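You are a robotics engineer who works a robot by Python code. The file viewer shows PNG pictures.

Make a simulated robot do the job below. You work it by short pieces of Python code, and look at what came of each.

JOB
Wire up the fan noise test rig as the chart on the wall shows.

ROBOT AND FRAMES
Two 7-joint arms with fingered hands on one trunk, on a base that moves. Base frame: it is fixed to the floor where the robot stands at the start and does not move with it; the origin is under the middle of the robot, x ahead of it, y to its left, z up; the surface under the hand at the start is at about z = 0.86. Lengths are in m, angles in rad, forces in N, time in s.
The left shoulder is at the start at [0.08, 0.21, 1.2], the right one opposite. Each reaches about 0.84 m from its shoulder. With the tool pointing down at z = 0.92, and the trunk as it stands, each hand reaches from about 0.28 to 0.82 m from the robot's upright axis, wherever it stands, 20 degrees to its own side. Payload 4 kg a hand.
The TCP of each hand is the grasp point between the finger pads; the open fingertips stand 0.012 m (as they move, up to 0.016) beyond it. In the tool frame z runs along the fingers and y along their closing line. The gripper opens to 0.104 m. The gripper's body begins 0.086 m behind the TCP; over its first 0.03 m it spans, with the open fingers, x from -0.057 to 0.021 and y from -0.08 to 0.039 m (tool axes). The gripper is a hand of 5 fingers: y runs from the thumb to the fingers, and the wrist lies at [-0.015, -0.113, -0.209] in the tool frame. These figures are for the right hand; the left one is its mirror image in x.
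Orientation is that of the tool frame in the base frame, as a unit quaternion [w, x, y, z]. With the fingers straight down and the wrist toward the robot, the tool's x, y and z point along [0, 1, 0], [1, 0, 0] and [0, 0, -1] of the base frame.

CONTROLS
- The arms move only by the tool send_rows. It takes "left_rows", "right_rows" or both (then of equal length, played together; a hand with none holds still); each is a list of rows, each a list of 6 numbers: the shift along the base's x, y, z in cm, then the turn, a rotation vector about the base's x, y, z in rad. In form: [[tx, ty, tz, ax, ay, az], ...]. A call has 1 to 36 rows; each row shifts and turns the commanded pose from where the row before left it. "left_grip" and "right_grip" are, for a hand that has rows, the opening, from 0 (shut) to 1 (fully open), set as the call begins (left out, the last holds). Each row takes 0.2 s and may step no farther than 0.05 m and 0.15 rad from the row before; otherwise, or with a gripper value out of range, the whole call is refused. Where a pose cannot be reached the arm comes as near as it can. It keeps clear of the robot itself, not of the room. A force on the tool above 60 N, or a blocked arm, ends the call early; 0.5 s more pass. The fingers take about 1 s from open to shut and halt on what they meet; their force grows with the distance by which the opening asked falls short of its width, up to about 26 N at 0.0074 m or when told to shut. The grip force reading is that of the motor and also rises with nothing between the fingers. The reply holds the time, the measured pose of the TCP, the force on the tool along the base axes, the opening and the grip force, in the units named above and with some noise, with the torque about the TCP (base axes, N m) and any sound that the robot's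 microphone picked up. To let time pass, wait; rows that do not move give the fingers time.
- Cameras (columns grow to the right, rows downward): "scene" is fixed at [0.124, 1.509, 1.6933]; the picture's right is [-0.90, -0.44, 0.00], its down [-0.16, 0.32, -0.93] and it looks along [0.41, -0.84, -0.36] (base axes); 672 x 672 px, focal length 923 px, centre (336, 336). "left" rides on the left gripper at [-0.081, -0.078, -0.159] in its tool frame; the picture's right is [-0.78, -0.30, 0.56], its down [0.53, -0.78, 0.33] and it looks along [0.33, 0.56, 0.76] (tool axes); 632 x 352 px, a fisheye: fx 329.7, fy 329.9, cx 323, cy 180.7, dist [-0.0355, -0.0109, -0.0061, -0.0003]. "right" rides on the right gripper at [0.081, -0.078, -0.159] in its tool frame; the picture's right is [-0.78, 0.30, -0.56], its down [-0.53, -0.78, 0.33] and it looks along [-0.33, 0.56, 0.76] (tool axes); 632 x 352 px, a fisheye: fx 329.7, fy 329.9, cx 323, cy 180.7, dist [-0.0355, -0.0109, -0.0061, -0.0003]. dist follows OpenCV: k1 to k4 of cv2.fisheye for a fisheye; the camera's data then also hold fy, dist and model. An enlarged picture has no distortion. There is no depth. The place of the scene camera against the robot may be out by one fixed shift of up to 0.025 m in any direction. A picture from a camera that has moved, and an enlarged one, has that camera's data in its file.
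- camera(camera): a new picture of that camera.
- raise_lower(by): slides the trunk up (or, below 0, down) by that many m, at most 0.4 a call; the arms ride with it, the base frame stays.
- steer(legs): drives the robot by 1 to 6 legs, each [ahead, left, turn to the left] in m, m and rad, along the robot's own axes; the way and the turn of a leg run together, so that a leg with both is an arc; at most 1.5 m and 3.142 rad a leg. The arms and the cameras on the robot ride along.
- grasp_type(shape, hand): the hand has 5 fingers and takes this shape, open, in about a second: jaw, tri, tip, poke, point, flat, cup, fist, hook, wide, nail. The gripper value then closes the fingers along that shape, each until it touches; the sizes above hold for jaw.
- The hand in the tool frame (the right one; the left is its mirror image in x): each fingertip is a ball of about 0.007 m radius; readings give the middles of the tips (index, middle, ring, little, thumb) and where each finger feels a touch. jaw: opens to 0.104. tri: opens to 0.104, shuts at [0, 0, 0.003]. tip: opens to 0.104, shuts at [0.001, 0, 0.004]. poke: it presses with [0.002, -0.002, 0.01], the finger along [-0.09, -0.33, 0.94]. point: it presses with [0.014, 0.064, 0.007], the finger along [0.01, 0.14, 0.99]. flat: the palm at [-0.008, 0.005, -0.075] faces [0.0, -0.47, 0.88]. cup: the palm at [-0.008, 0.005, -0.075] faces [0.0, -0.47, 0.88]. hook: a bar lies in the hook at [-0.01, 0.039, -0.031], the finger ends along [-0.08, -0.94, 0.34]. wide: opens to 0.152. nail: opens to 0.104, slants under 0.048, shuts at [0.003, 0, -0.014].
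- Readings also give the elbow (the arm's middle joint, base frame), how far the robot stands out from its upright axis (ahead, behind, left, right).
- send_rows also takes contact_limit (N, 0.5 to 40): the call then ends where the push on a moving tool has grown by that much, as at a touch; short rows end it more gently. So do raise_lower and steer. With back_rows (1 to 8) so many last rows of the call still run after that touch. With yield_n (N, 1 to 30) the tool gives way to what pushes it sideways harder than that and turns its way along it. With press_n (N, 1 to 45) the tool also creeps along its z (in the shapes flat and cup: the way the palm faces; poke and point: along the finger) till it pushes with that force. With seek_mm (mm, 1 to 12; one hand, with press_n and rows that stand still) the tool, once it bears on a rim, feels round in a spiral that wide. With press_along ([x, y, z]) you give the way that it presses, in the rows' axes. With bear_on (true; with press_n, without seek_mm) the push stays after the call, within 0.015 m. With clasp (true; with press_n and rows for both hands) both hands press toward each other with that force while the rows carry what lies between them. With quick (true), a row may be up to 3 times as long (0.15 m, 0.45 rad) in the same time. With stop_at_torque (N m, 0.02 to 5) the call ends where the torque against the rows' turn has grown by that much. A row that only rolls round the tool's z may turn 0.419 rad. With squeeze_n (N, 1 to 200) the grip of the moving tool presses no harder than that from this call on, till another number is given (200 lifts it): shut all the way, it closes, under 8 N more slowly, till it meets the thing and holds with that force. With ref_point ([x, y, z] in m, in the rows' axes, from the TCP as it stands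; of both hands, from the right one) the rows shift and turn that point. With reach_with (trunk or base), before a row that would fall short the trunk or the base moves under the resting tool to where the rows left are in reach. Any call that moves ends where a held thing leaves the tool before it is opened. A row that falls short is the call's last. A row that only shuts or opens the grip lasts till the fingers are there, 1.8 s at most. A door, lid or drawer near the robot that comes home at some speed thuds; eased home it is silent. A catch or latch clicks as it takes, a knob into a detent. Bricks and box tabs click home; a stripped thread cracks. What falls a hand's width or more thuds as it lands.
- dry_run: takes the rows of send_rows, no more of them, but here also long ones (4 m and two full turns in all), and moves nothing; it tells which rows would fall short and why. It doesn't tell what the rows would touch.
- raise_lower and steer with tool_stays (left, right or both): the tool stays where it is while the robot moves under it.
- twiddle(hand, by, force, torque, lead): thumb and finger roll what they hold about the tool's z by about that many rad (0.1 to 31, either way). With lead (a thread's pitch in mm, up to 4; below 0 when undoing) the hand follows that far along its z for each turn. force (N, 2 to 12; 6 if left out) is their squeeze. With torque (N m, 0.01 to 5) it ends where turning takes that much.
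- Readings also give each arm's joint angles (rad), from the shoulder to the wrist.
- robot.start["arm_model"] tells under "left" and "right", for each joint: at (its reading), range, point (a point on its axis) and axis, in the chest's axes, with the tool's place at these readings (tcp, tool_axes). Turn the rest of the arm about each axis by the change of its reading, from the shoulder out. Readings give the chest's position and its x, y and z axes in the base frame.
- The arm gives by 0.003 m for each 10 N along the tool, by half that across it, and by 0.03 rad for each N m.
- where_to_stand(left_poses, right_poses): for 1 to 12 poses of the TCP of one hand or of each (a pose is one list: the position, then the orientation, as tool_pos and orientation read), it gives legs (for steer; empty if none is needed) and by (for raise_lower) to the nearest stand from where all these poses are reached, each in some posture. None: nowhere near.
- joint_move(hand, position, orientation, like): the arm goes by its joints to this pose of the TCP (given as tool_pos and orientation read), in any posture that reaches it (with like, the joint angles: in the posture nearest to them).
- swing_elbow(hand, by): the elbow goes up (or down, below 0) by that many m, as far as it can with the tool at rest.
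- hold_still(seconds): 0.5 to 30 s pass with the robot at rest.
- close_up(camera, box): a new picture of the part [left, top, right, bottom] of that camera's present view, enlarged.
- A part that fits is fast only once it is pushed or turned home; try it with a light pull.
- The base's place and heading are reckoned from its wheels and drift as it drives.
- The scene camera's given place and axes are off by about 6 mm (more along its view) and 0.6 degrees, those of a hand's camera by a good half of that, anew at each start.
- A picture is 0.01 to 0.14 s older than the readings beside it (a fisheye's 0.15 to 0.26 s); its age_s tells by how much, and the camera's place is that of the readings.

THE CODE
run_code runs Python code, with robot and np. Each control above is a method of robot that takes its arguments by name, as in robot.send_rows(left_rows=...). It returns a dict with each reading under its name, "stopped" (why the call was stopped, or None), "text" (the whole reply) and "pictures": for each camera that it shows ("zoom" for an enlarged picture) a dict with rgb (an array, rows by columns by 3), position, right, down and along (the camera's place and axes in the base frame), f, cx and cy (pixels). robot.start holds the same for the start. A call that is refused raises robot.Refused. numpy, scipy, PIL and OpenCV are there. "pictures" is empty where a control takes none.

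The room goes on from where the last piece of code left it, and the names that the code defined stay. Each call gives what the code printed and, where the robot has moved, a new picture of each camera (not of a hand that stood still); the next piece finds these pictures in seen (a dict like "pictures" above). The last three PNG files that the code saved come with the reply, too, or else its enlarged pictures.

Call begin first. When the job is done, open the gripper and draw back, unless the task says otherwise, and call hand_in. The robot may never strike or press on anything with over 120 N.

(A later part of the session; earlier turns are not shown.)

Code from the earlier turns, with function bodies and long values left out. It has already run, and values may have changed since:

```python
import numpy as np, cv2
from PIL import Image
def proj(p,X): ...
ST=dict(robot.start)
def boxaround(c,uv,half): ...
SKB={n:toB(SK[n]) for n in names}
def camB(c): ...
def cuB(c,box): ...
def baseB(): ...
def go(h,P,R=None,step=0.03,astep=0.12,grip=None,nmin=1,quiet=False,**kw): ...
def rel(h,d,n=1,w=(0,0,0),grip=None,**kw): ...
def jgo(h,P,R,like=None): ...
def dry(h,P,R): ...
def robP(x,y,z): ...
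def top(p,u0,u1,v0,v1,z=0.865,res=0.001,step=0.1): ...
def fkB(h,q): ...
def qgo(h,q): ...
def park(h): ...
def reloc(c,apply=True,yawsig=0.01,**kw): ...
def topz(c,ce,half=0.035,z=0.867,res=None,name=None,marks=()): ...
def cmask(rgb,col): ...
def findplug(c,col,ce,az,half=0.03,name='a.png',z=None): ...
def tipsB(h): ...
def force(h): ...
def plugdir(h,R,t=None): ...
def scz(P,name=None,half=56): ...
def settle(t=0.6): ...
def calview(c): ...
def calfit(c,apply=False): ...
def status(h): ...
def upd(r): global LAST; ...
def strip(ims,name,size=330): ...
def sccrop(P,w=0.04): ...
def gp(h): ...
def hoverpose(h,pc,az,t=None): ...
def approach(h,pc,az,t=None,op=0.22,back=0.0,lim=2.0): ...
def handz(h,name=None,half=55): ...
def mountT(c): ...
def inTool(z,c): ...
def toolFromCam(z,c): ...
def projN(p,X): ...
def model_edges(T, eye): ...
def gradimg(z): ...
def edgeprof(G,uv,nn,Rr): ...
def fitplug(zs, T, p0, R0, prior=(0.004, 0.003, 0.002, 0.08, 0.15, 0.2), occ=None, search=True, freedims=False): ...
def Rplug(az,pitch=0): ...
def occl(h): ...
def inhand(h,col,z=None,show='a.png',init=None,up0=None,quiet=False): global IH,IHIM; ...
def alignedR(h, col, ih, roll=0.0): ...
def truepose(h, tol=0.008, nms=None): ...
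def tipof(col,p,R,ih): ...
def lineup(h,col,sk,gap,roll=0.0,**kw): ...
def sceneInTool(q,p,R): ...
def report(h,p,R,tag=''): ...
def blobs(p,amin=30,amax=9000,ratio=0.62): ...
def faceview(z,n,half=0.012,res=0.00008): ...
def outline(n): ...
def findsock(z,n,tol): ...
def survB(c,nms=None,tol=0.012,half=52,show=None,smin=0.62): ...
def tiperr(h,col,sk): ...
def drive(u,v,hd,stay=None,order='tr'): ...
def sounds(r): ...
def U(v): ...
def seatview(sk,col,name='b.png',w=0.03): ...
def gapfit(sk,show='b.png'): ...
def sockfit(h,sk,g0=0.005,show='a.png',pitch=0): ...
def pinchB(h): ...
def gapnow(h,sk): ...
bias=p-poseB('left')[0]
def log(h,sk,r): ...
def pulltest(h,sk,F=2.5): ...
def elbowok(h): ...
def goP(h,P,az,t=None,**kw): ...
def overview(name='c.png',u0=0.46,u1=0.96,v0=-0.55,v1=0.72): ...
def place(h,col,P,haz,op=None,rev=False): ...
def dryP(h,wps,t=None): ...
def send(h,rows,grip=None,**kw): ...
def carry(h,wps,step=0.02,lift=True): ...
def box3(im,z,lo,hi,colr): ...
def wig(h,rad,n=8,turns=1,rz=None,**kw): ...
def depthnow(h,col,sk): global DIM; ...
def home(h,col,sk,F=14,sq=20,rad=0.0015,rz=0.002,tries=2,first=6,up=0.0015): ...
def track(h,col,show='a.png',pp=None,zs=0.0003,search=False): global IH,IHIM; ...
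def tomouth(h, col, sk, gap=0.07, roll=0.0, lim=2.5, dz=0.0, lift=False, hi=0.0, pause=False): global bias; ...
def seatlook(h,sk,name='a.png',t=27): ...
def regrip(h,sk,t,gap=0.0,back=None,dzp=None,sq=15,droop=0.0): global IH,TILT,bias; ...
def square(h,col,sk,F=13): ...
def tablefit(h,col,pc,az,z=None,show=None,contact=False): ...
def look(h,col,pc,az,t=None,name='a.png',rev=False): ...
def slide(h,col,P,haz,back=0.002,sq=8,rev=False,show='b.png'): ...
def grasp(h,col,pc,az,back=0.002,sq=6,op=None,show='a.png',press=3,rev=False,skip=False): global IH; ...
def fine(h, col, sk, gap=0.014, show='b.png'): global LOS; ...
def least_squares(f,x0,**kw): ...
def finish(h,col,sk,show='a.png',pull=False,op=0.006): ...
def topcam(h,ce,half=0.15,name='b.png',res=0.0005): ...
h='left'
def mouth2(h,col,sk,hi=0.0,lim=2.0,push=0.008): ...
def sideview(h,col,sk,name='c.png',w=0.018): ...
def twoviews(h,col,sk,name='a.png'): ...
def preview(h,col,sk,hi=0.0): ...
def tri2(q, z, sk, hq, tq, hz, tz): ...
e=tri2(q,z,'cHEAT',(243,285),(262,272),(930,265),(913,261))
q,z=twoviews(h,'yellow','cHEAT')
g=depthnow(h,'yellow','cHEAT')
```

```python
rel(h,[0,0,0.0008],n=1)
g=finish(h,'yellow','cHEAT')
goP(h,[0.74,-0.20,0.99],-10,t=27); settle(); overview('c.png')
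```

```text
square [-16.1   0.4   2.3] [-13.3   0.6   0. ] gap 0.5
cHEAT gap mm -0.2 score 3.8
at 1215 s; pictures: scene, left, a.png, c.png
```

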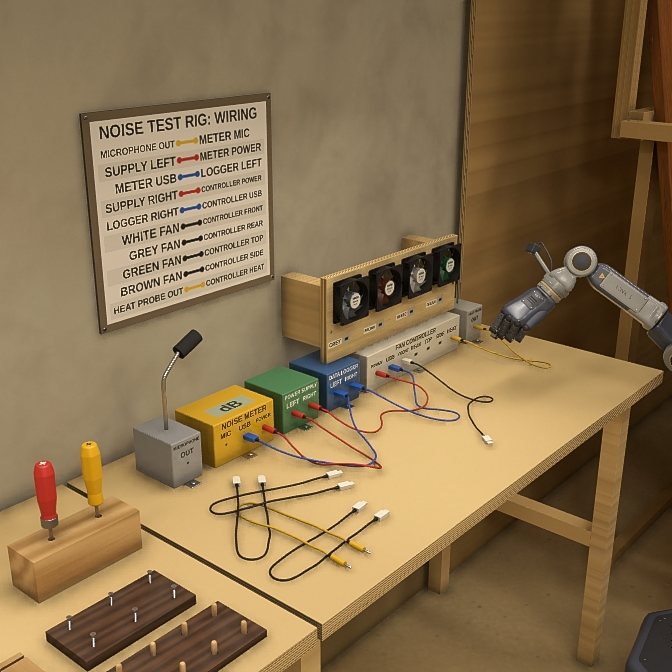

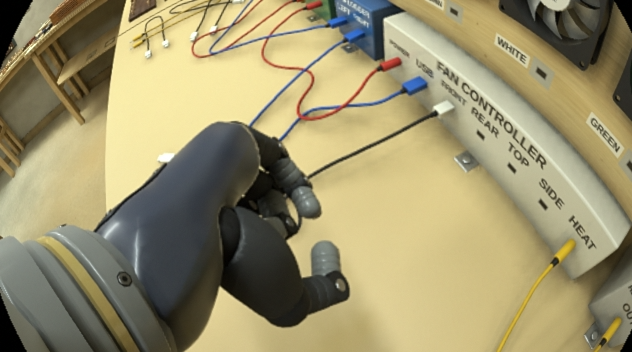

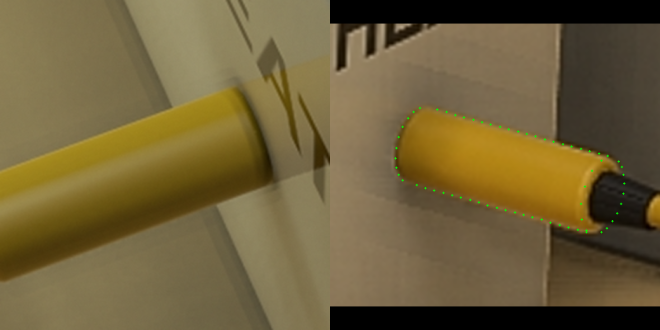

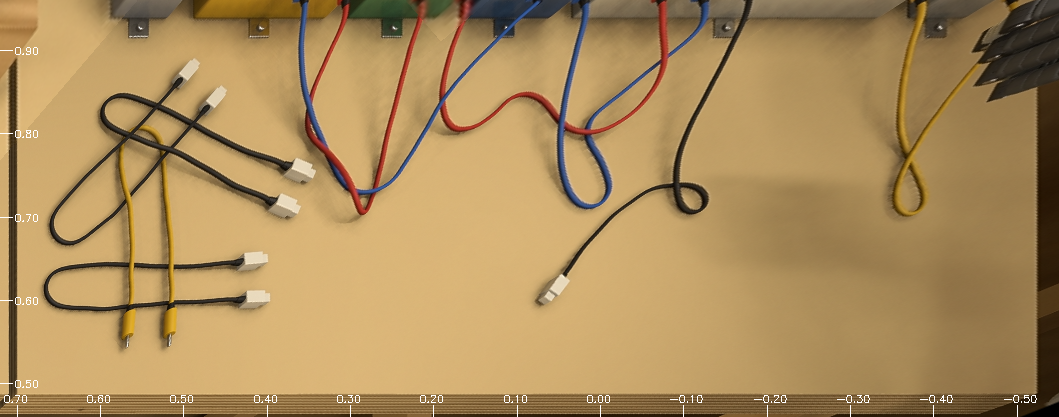

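```python
drive(0.162,0.22,-35)
goP(h,[0.76,0.42,0.97],-10,t=27); settle(); reloc(h,tol=0.02); print(baseB())
goP(h,[0.66,0.56,0.95],-10,t=20); settle(); topcam(h,[0.78,0.55],0.11,'b.png',res=0.0003)
Image.fromarray(sccrop(np.array([0.76,0.55,0.865]),0.13)['rgb']).save('a.png')
```

```text
base [  0.165    0.2105 -34.9167] None
reloc ['mic', 'mMIC'] du,dv mm [ 4.8 -6.9] yaw deg -0.03 dz 0.2 maxres mm 0.1
[  0.1604   0.2167 -34.8891]
at 1224 s; pictures: scene, right, left, b.png, a.png
```

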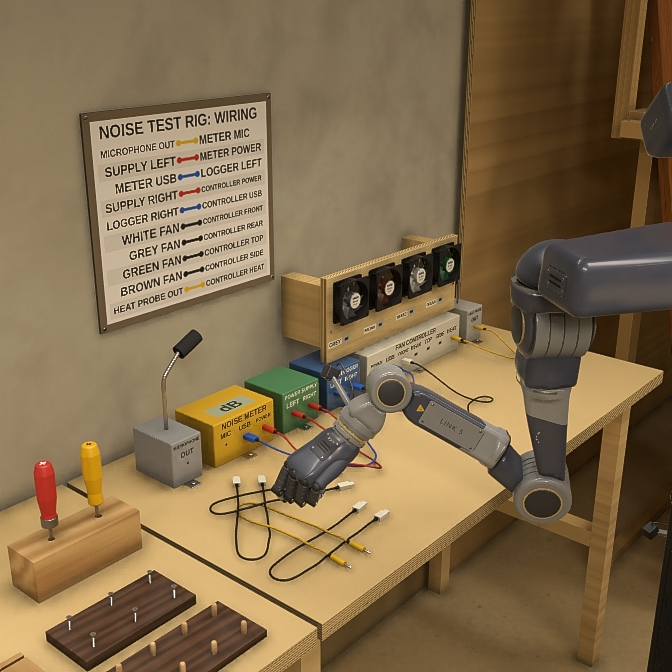

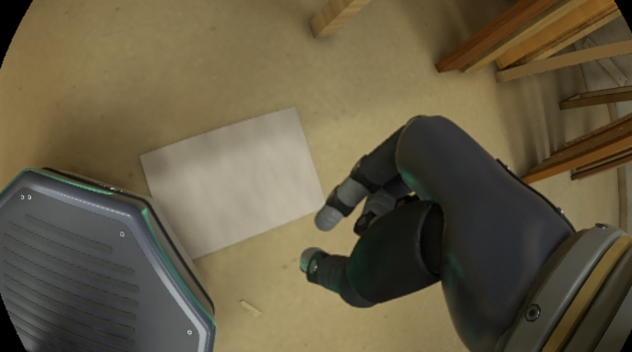

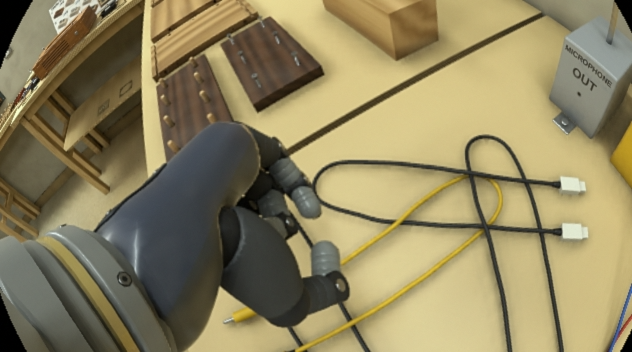

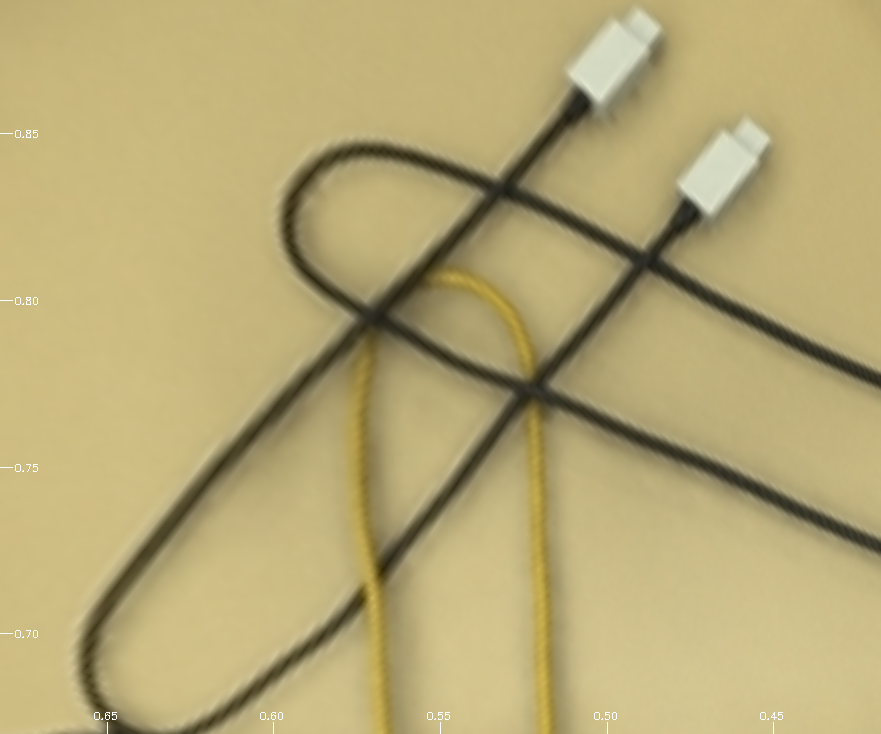

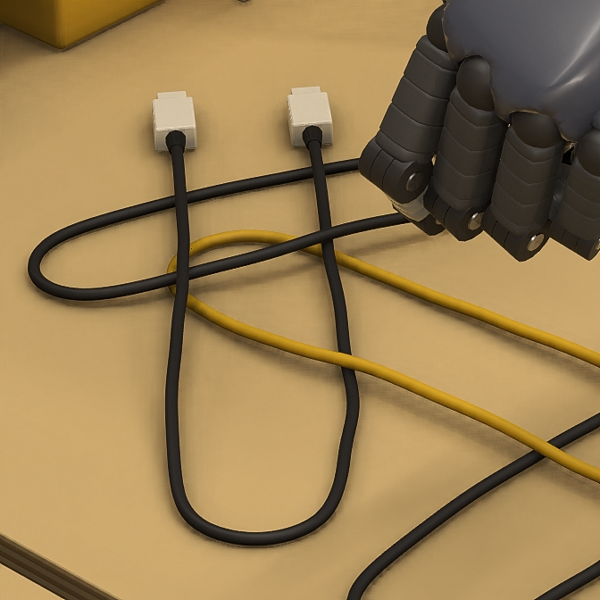

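```python
goP(h,[0.70,0.56,0.92],-10,t=20); settle()
L=camB(h); ims=[]
for P in ([0.833,0.531],[0.812,0.488],[0.795,0.570],[0.774,0.522],[0.806,0.556],[0.715,0.570]):
    P=np.array(P+[0.867]); z=cuB(h,boxaround(h,proj(L,P),26)); im=(255*(z['rgb']/255.)**0.55).astype(np.uint8); ims.append(cv2.resize(im,(380,380),interpolation=cv2.INTER_AREA))
Image.fromarray(np.vstack([np.hstack(ims[:3]),np.hstack(ims[3:])])).save('a.png')
goP(h,[0.70,0.42,0.97],-10,t=20); settle()
q=sccrop(np.array([0.80,0.53,0.867]),0.06); Image.fromarray(cv2.resize((255*(q['rgb']/255.)**0.6).astype(np.uint8),(900,900),interpolation=cv2.INTER_CUBIC)).save('b.png')
```

```text
at 1228 s; pictures: scene, left, a.png, b.png
```

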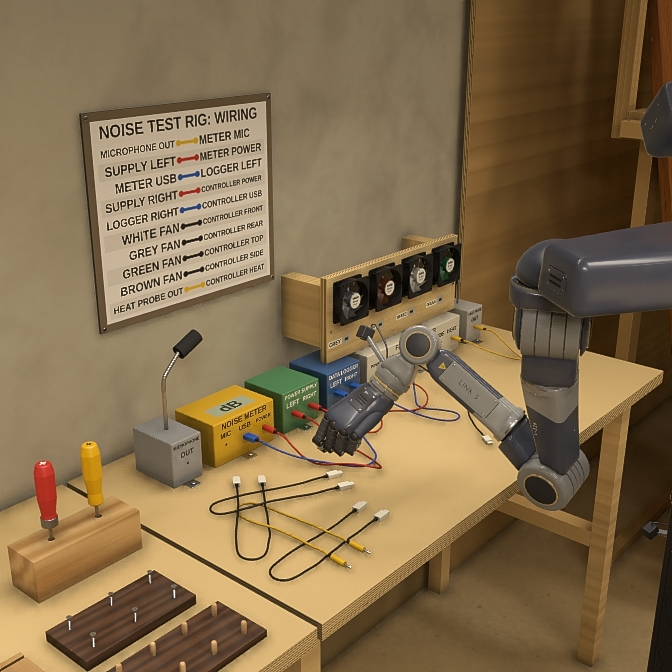

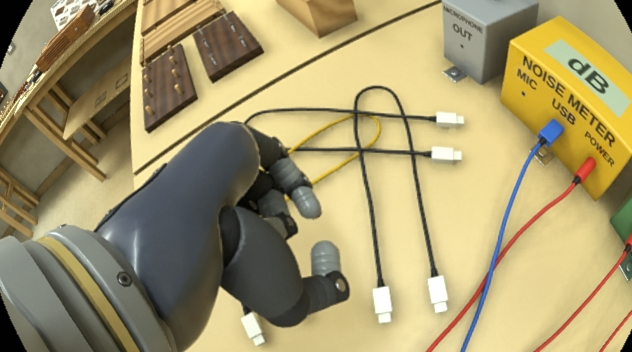

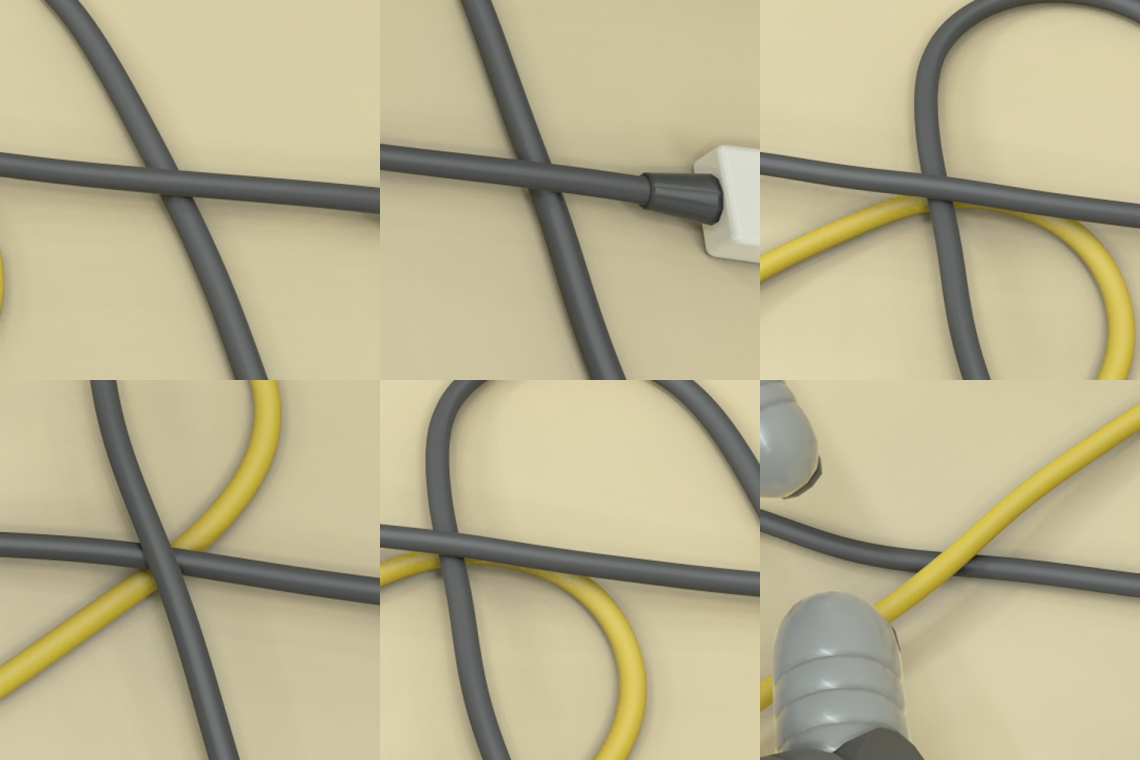

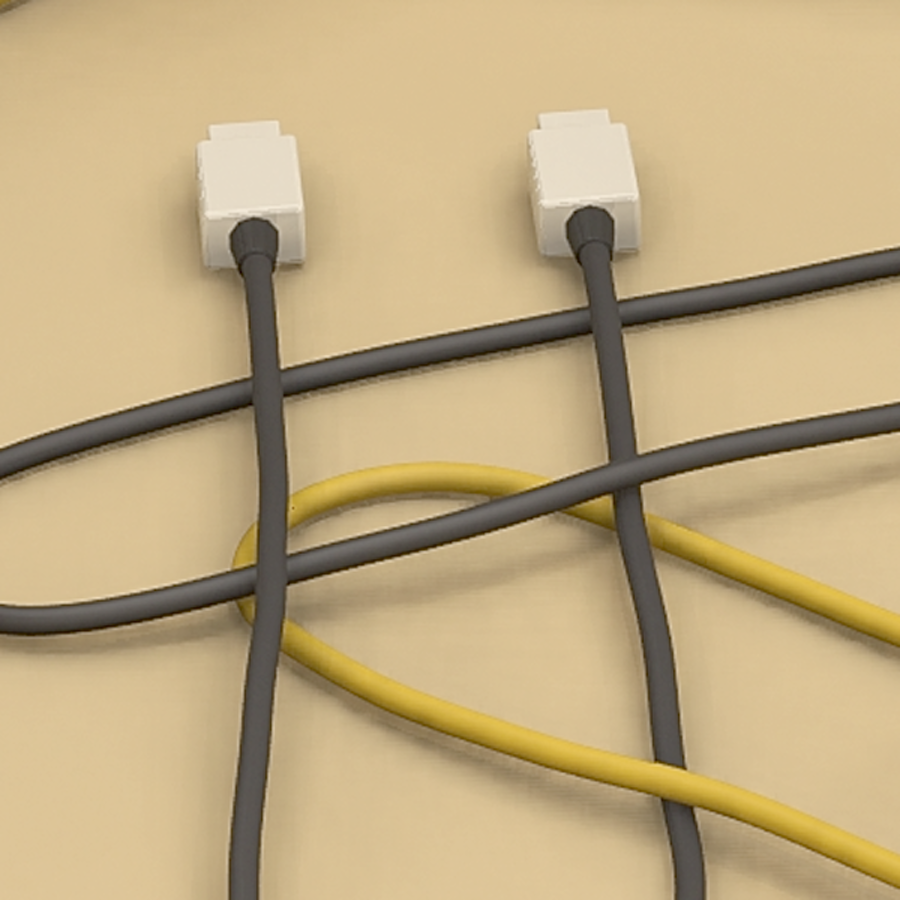

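```python
TILT=15
goP(h,[0.70,0.42,0.95],-80)
o=look(h,'white',[0.712,0.384],-123); print(o)
pc,az=grasp(h,'white',*o,back=0.002,sq=10,show='b.png')
```

```text
white centre [0.7136 0.3784] az -113.75 len 0.0304 wid 0.0144
look fit [0.7142 0.3829 0.8651] -114.4 inl 0.74
(array([0.7142, 0.3829, 0.8651]), np.float64(-114.40886956847783))
tips mid [0.7135 0.3859 0.8739] want [0.715  0.3847 0.8683]
tablefit [0.7132 0.3829 0.8656] -113.4 inl 0.83 rel. pinch mm [ 2.   0.1 -9.3]
left open 0.0084 grip 10.6 tips [-0.0041, 0.0112, -0.0127] [-0.0037, -0.0134, -0.0153] touch [[-0.0003, 0.0049, -0.0082], None, None, None, [-0.0011, -0.0085, -0.0099]] F [-0.3  0.5  4.1]
tablefit [0.7131 0.3822 0.8653] -114.9 inl 0.76 rel. pinch mm [ 3.5 -1.3 -3.5]
 front (fwd,left,up) mm [14.5 -1.4 -3.6] yaw -0.5 pitch -0.3 roll 0.4
at 1243 s; pictures: scene, left, a.png, b.png
```

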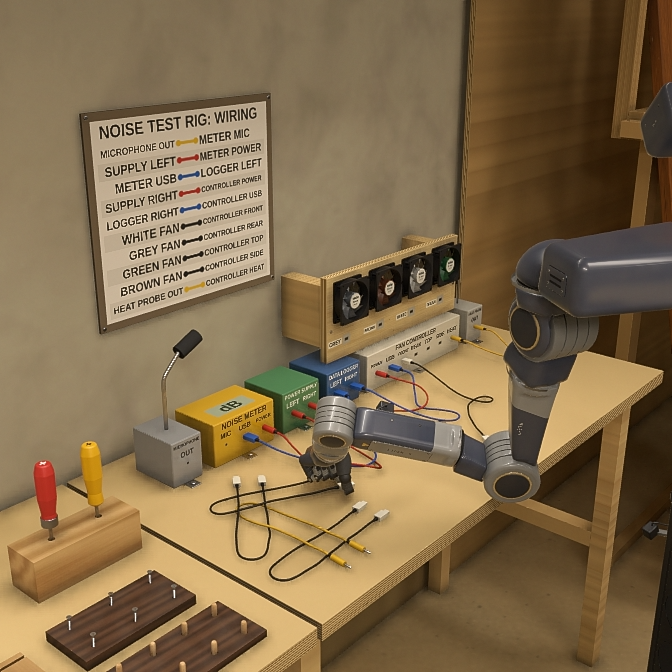

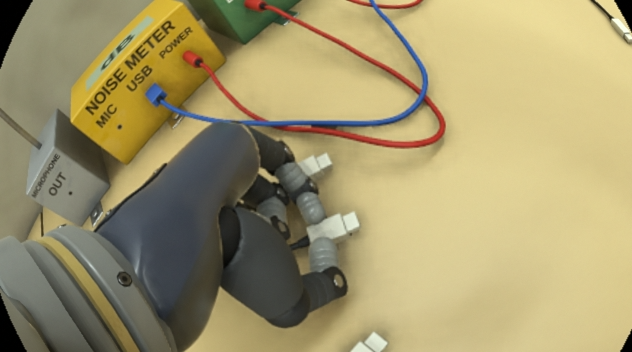

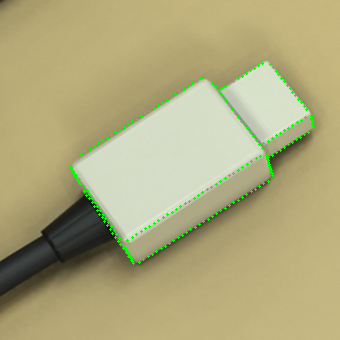

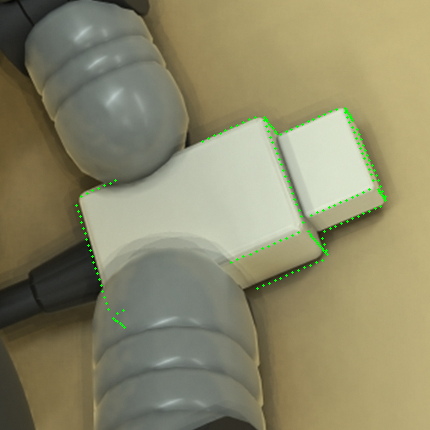

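```python
ok=carry(h,[([0.68,0.31,0.895],-110),([0.645,0.24,0.895],-110)],step=0.012); settle(); print(force(h))
Image.fromarray(sccrop(np.array([0.76,0.48,0.865]),0.17)['rgb']).save('a.png')
```

```text
carried, opening 0.008
[-0.1011  0.7999 -0.1   ]
at 1248 s; pictures: scene, left, a.png
```

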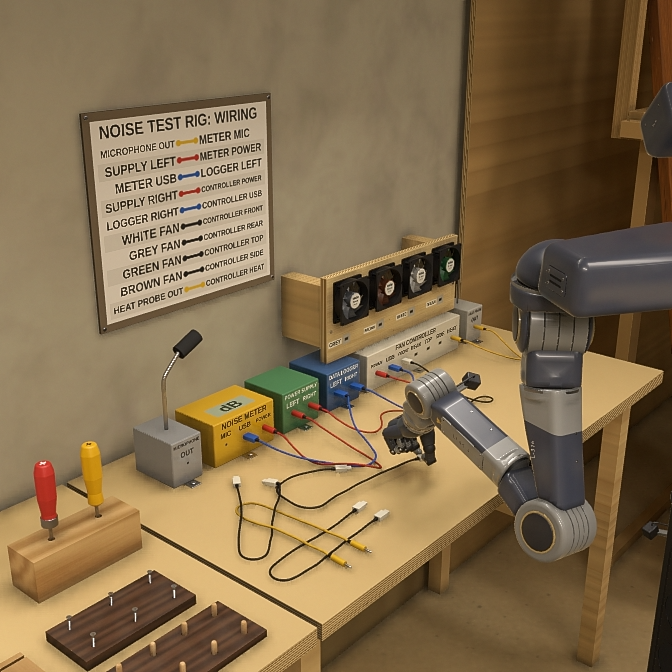

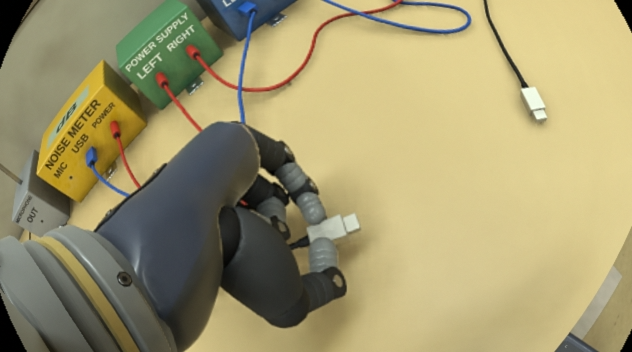

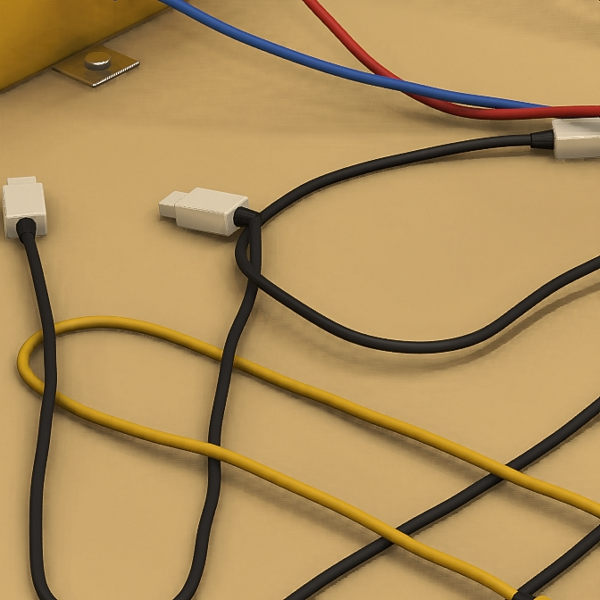

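```python
ok=carry(h,[([0.62,0.17,0.92],-105)],step=0.012,lift=False); settle(); print(force(h))
Image.fromarray(sccrop(np.array([0.74,0.44,0.865]),0.19)['rgb']).save('a.png')
```

```text
carried, opening 0.0082
[0.3381 0.2928 0.2   ]
at 1252 s; pictures: scene, left, a.png
```

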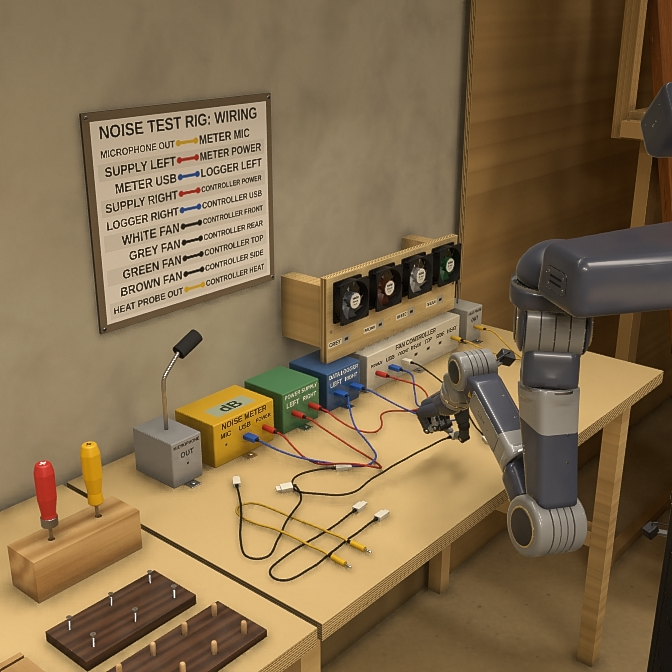

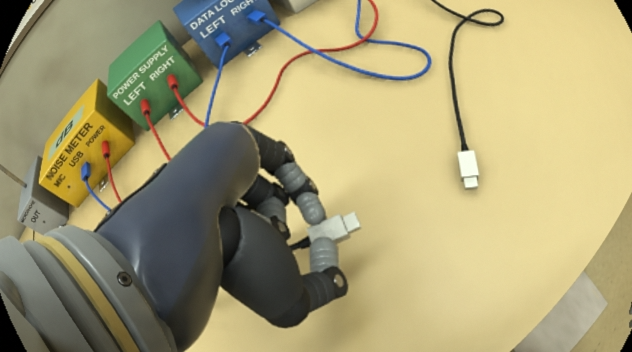

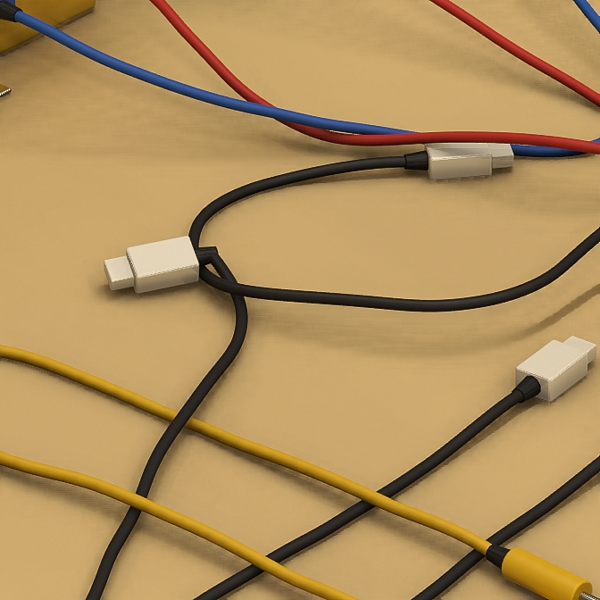

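```python
dryP(h,[([0.64,0.30,1.05],-105),([0.68,0.50,1.12],-105),([0.74,0.68,1.12],-90),([0.76,0.74,1.10],-80)])
ok=carry(h,[([0.64,0.30,1.05],-105),([0.68,0.50,1.12],-105),([0.74,0.66,1.12],-90)],step=0.02,lift=False); settle(); print(force(h))
Image.fromarray(sccrop(np.array([0.76,0.48,0.90]),0.19)['rgb']).save('a.png')
```

```text
7 every row is in reach
carried, opening 0.0082
[ 0.6556 -0.1422  0.4   ]
at 1261 s; pictures: scene, left, a.png
```

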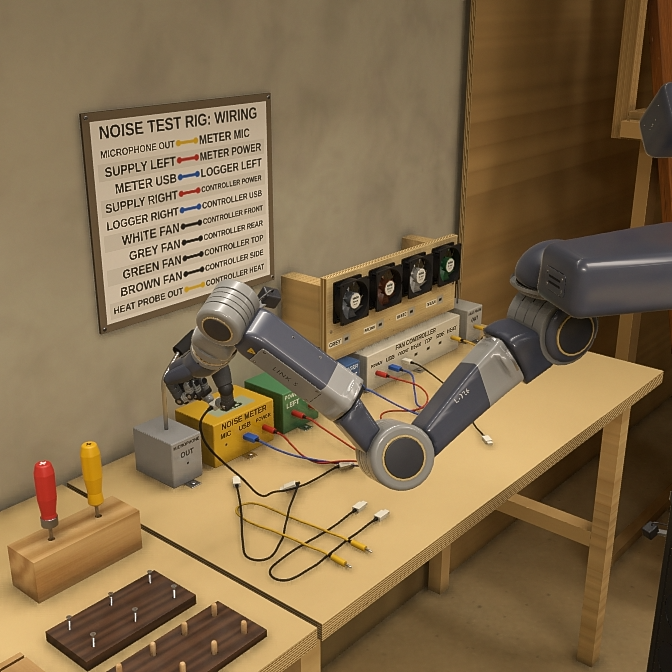

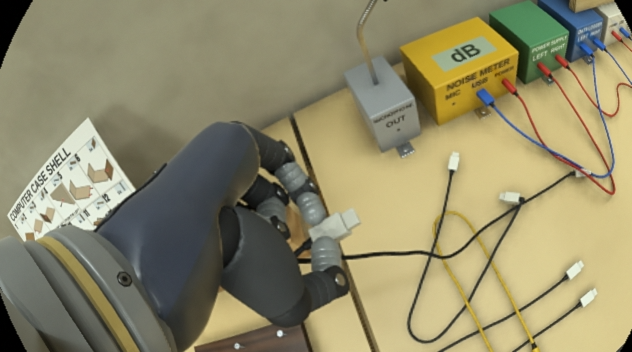

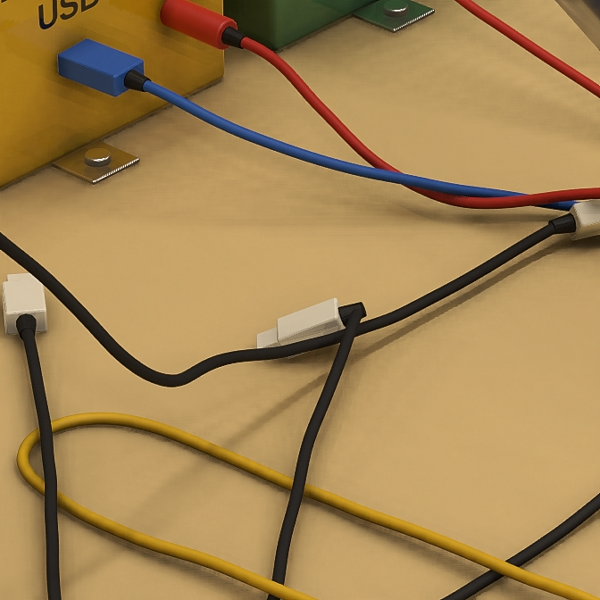

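```python
ok=carry(h,[([0.84,0.66,1.17],-90)],step=0.012,lift=False); settle(); print(force(h))
Image.fromarray(sccrop(np.array([0.78,0.45,0.90]),0.17)['rgb']).save('a.png')
```

```text
carried, opening 0.0077
[0.237  1.0926 0.4   ]
at 1265 s; pictures: scene, left, a.png
```

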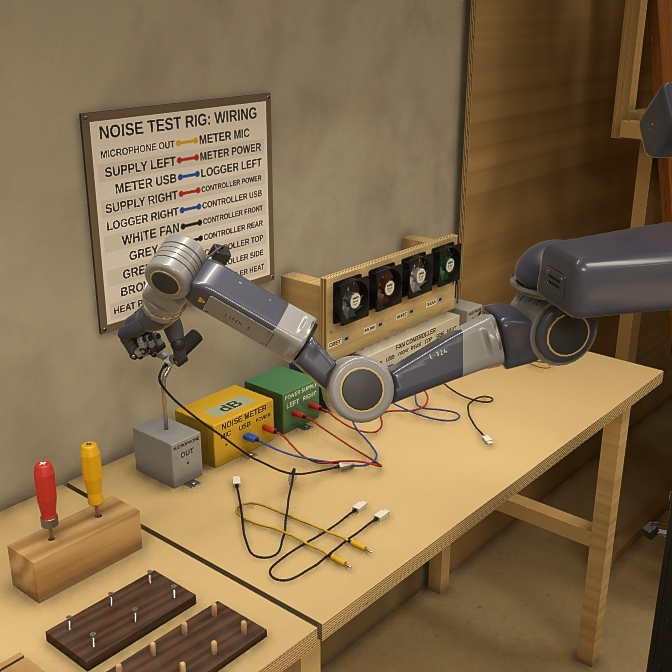

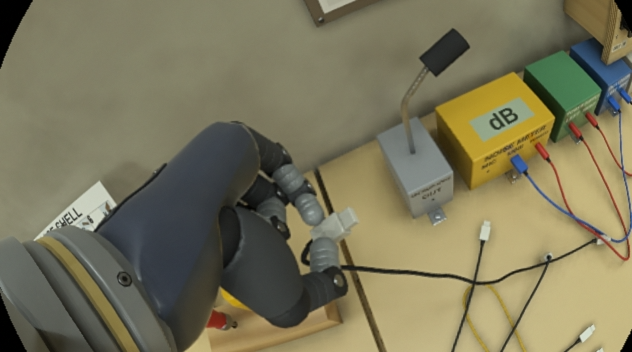

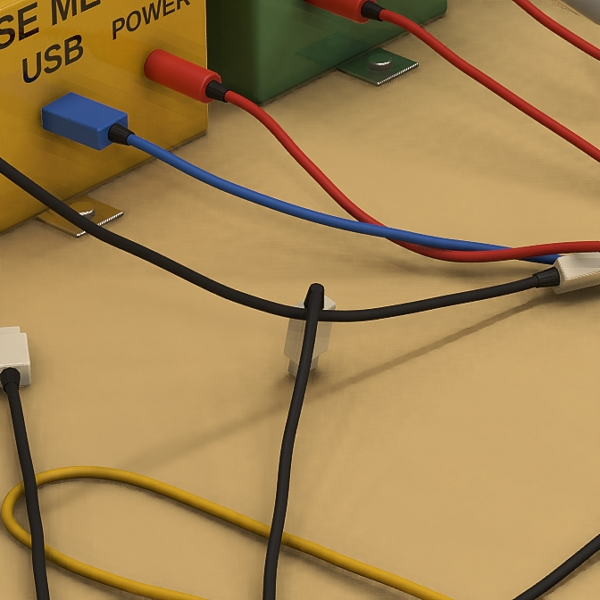

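```python
dryP(h,[([0.74,0.66,1.10],-70),([0.74,0.66,1.0],0),([0.77,0.66,0.92],45),([0.78,0.668,0.868],55)])
ok=carry(h,[([0.74,0.66,1.10],-70),([0.74,0.66,1.0],0)],step=0.015,lift=False); settle(); print(force(h))
track(h,'white',search=True,show='b.png')
Image.fromarray(sccrop(np.array([0.78,0.48,0.88]),0.19)['rgb']).save('a.png')
```

```text
11 every row is in reach
carried, opening 0.0076
[-0.0247  0.0969 -0.3   ]
track inl 0.67 front (fwd,left,up) mm [14.5 -1.  -3.6] yaw 9.4 pitch -1.0 roll -2.3
at 1271 s; pictures: scene, left, b.png, a.png
```

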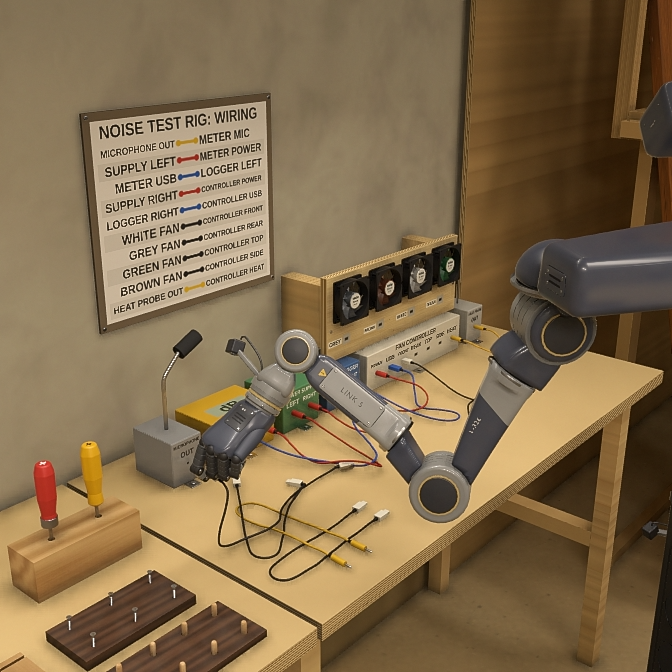

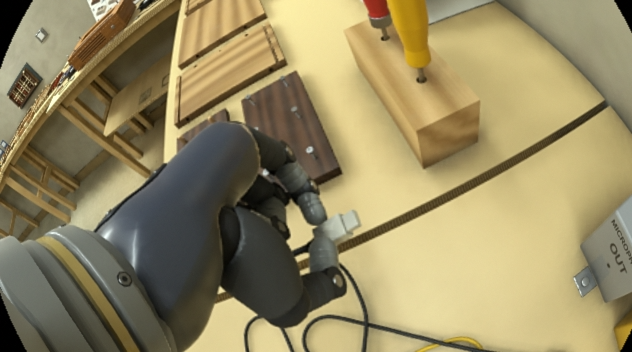

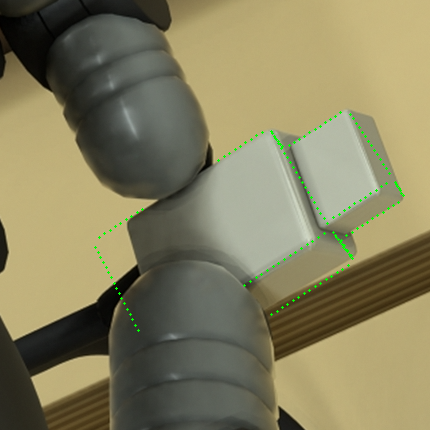

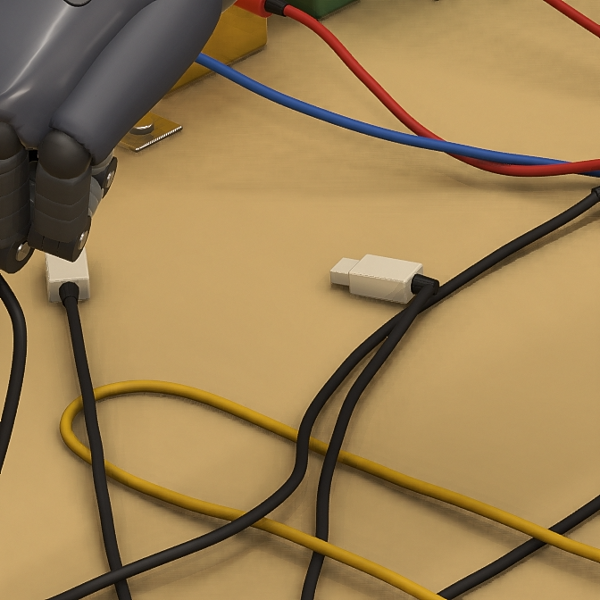

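```python
ok=carry(h,[([0.77,0.655,0.92],25),([0.80,0.66,0.885],25)],step=0.015,lift=False)
c2,a2=place(h,'white',[0.815,0.665],25); B2=(c2,a2); rel(h,[0,0,0.06],n=3)
goP(h,[0.72,0.50,0.97],10,t=20); goP(h,[0.70,0.42,0.95],10,t=20); settle()
topcam(h,[0.78,0.45],0.10,'b.png',res=0.0003); overview('c.png')
```

```text
carried, opening 0.0071
tablefit [0.8109 0.6676 0.8654] 6.6 inl 0.60 rel. pinch mm [ -5.7   2.8 -10.7]
at 1284 s; pictures: scene, left, b.png, c.png
```

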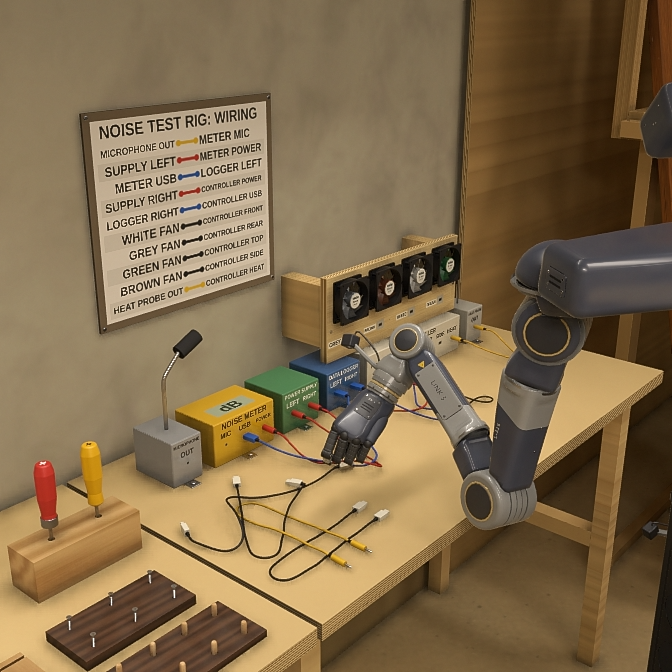

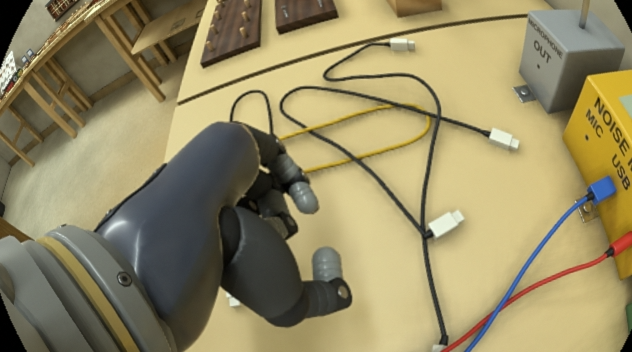

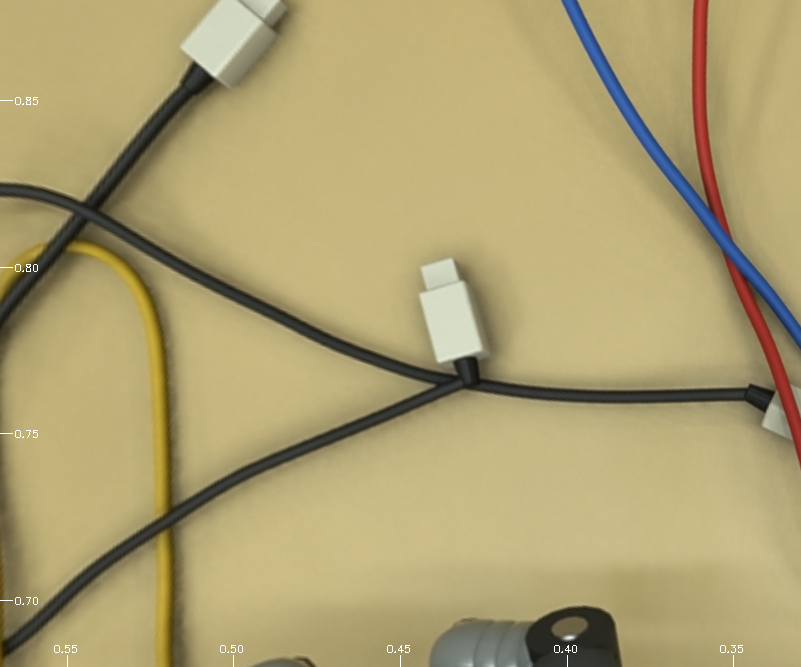

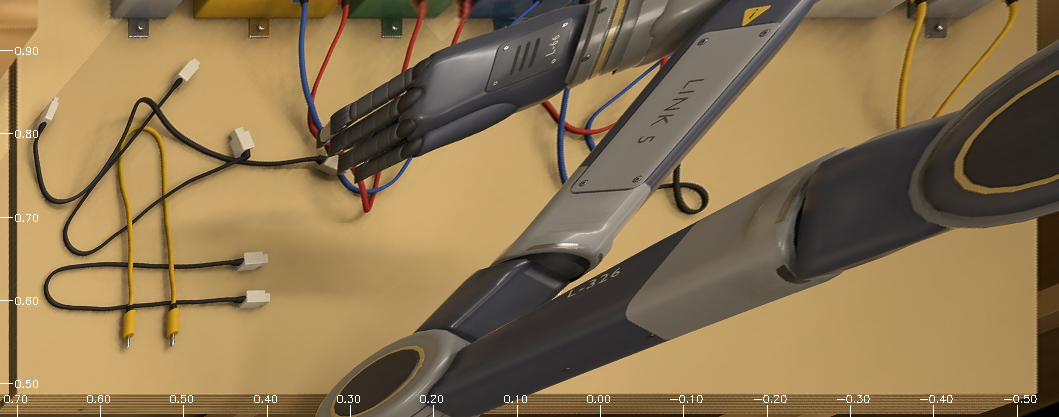

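```python
TILT=12
o=look(h,'white',[0.785,0.434],14); print(o)
pc,az=grasp(h,'white',*o,back=0.0,sq=10,show='b.png')
if 0.007<ST['left_opening']<0.0105:
    ok=carry(h,[([0.75,0.41,0.89],-50),([0.715,0.395,0.882],-90)],step=0.012)
    c2,a2=place(h,'white',[0.713,0.392],-92); A2=(c2,a2); rel(h,[0,0,0.06],n=3)
    goP(h,[0.70,0.45,0.97],0,t=20); settle(); overview('c.png')
```

```text
white centre [0.7869 0.4379] az 14.25 len 0.0308 wid 0.0142
look fit [0.7834 0.4353 0.8654] 14.7 inl 0.94
(array([0.7834, 0.4353, 0.8654]), np.float64(14.74346689553477))
tips mid [0.7825 0.4362 0.8714] want [0.7834 0.4353 0.8683]
tablefit [0.783  0.4338 0.8659] 15.3 inl 0.74 rel. pinch mm [-2.2 -2.1 -6.1]
left open 0.009 grip 10.1 tips [-0.0028, 0.0107, -0.0141] [-0.0028, -0.0137, -0.0151] touch [[-0.0017, 0.0054, -0.0094], None, None, None, [-0.0014, -0.0085, -0.0109]] F [1.6 0.6 3.7]
tablefit [0.7845 0.4341 0.8653] 16.4 inl 0.78 rel. pinch mm [ 2.  -0.6 -3.5]
 front (fwd,left,up) mm [13.  -0.3 -3.6] yaw 1.6 pitch -0.6 roll -0.7
carried, opening 0.0088
tablefit [0.7147 0.3905 0.8653] -89.2 inl 0.82 rel. pinch mm [ 1.4  0.1 -4.9]
at 1313 s; pictures: scene, left, a.png, b.png, c.png
```

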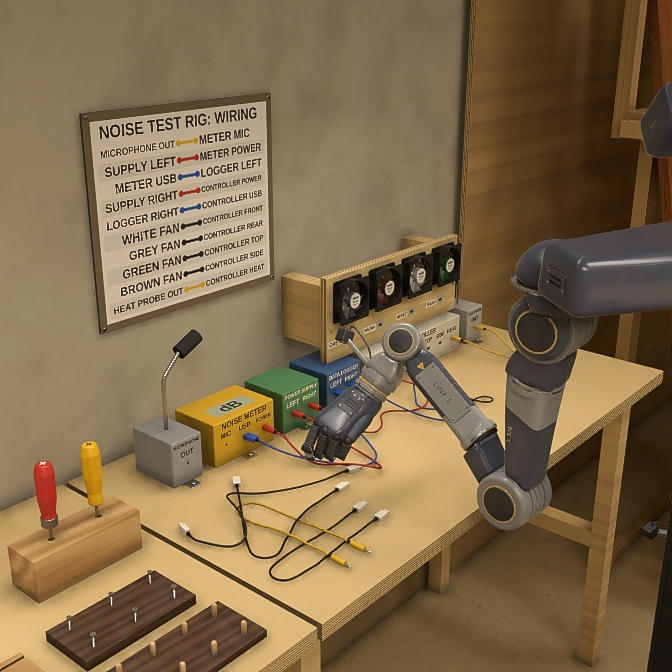

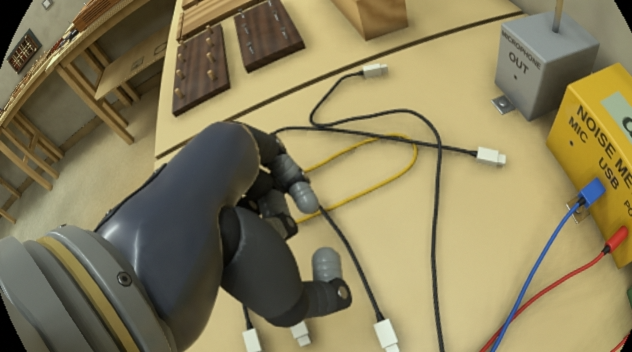

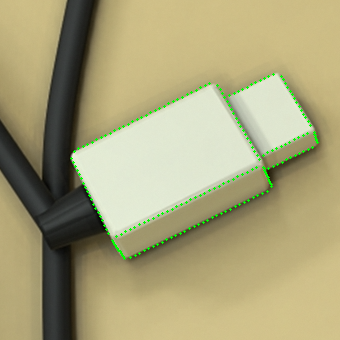

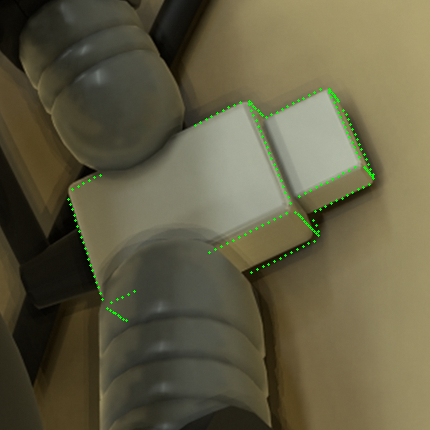

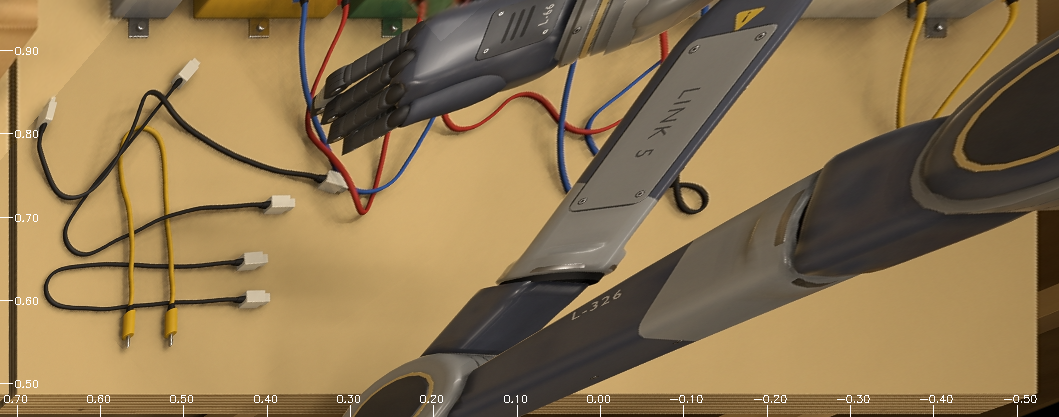

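```python
TILT=15
dryP(h,[([0.82,0.663,0.868],-10),([0.78,0.60,1.1],-40),([0.76,0.50,1.3],-80),([0.74,0.42,1.42],-90),([0.62,0.35,1.42],-120),([0.62,0.35,1.42],-180)])
o=look(h,'white',[0.82,0.663],-10); print(o)
```

```text
17 left hand would fall short: row 11, 12, 13, 14, 15, 16, 17 (row 11: the arm would meet the robot's body; short by 0.036 m and 0.035 rad; the last pose is in reach with the trunk moved by 0.1 m; with reach_with the robot looks for a place from which the rows are in reach)
white centre [0.8163 0.6739] az -15.5 len 0.0251 wid 0.0094
look fit [0.8149 0.6705 0.8655] -16.5 inl 0.72
(array([0.8149, 0.6705, 0.8655]), np.float64(-16.481967484472065))
at 1316 s; pictures: scene, left, a.png
```

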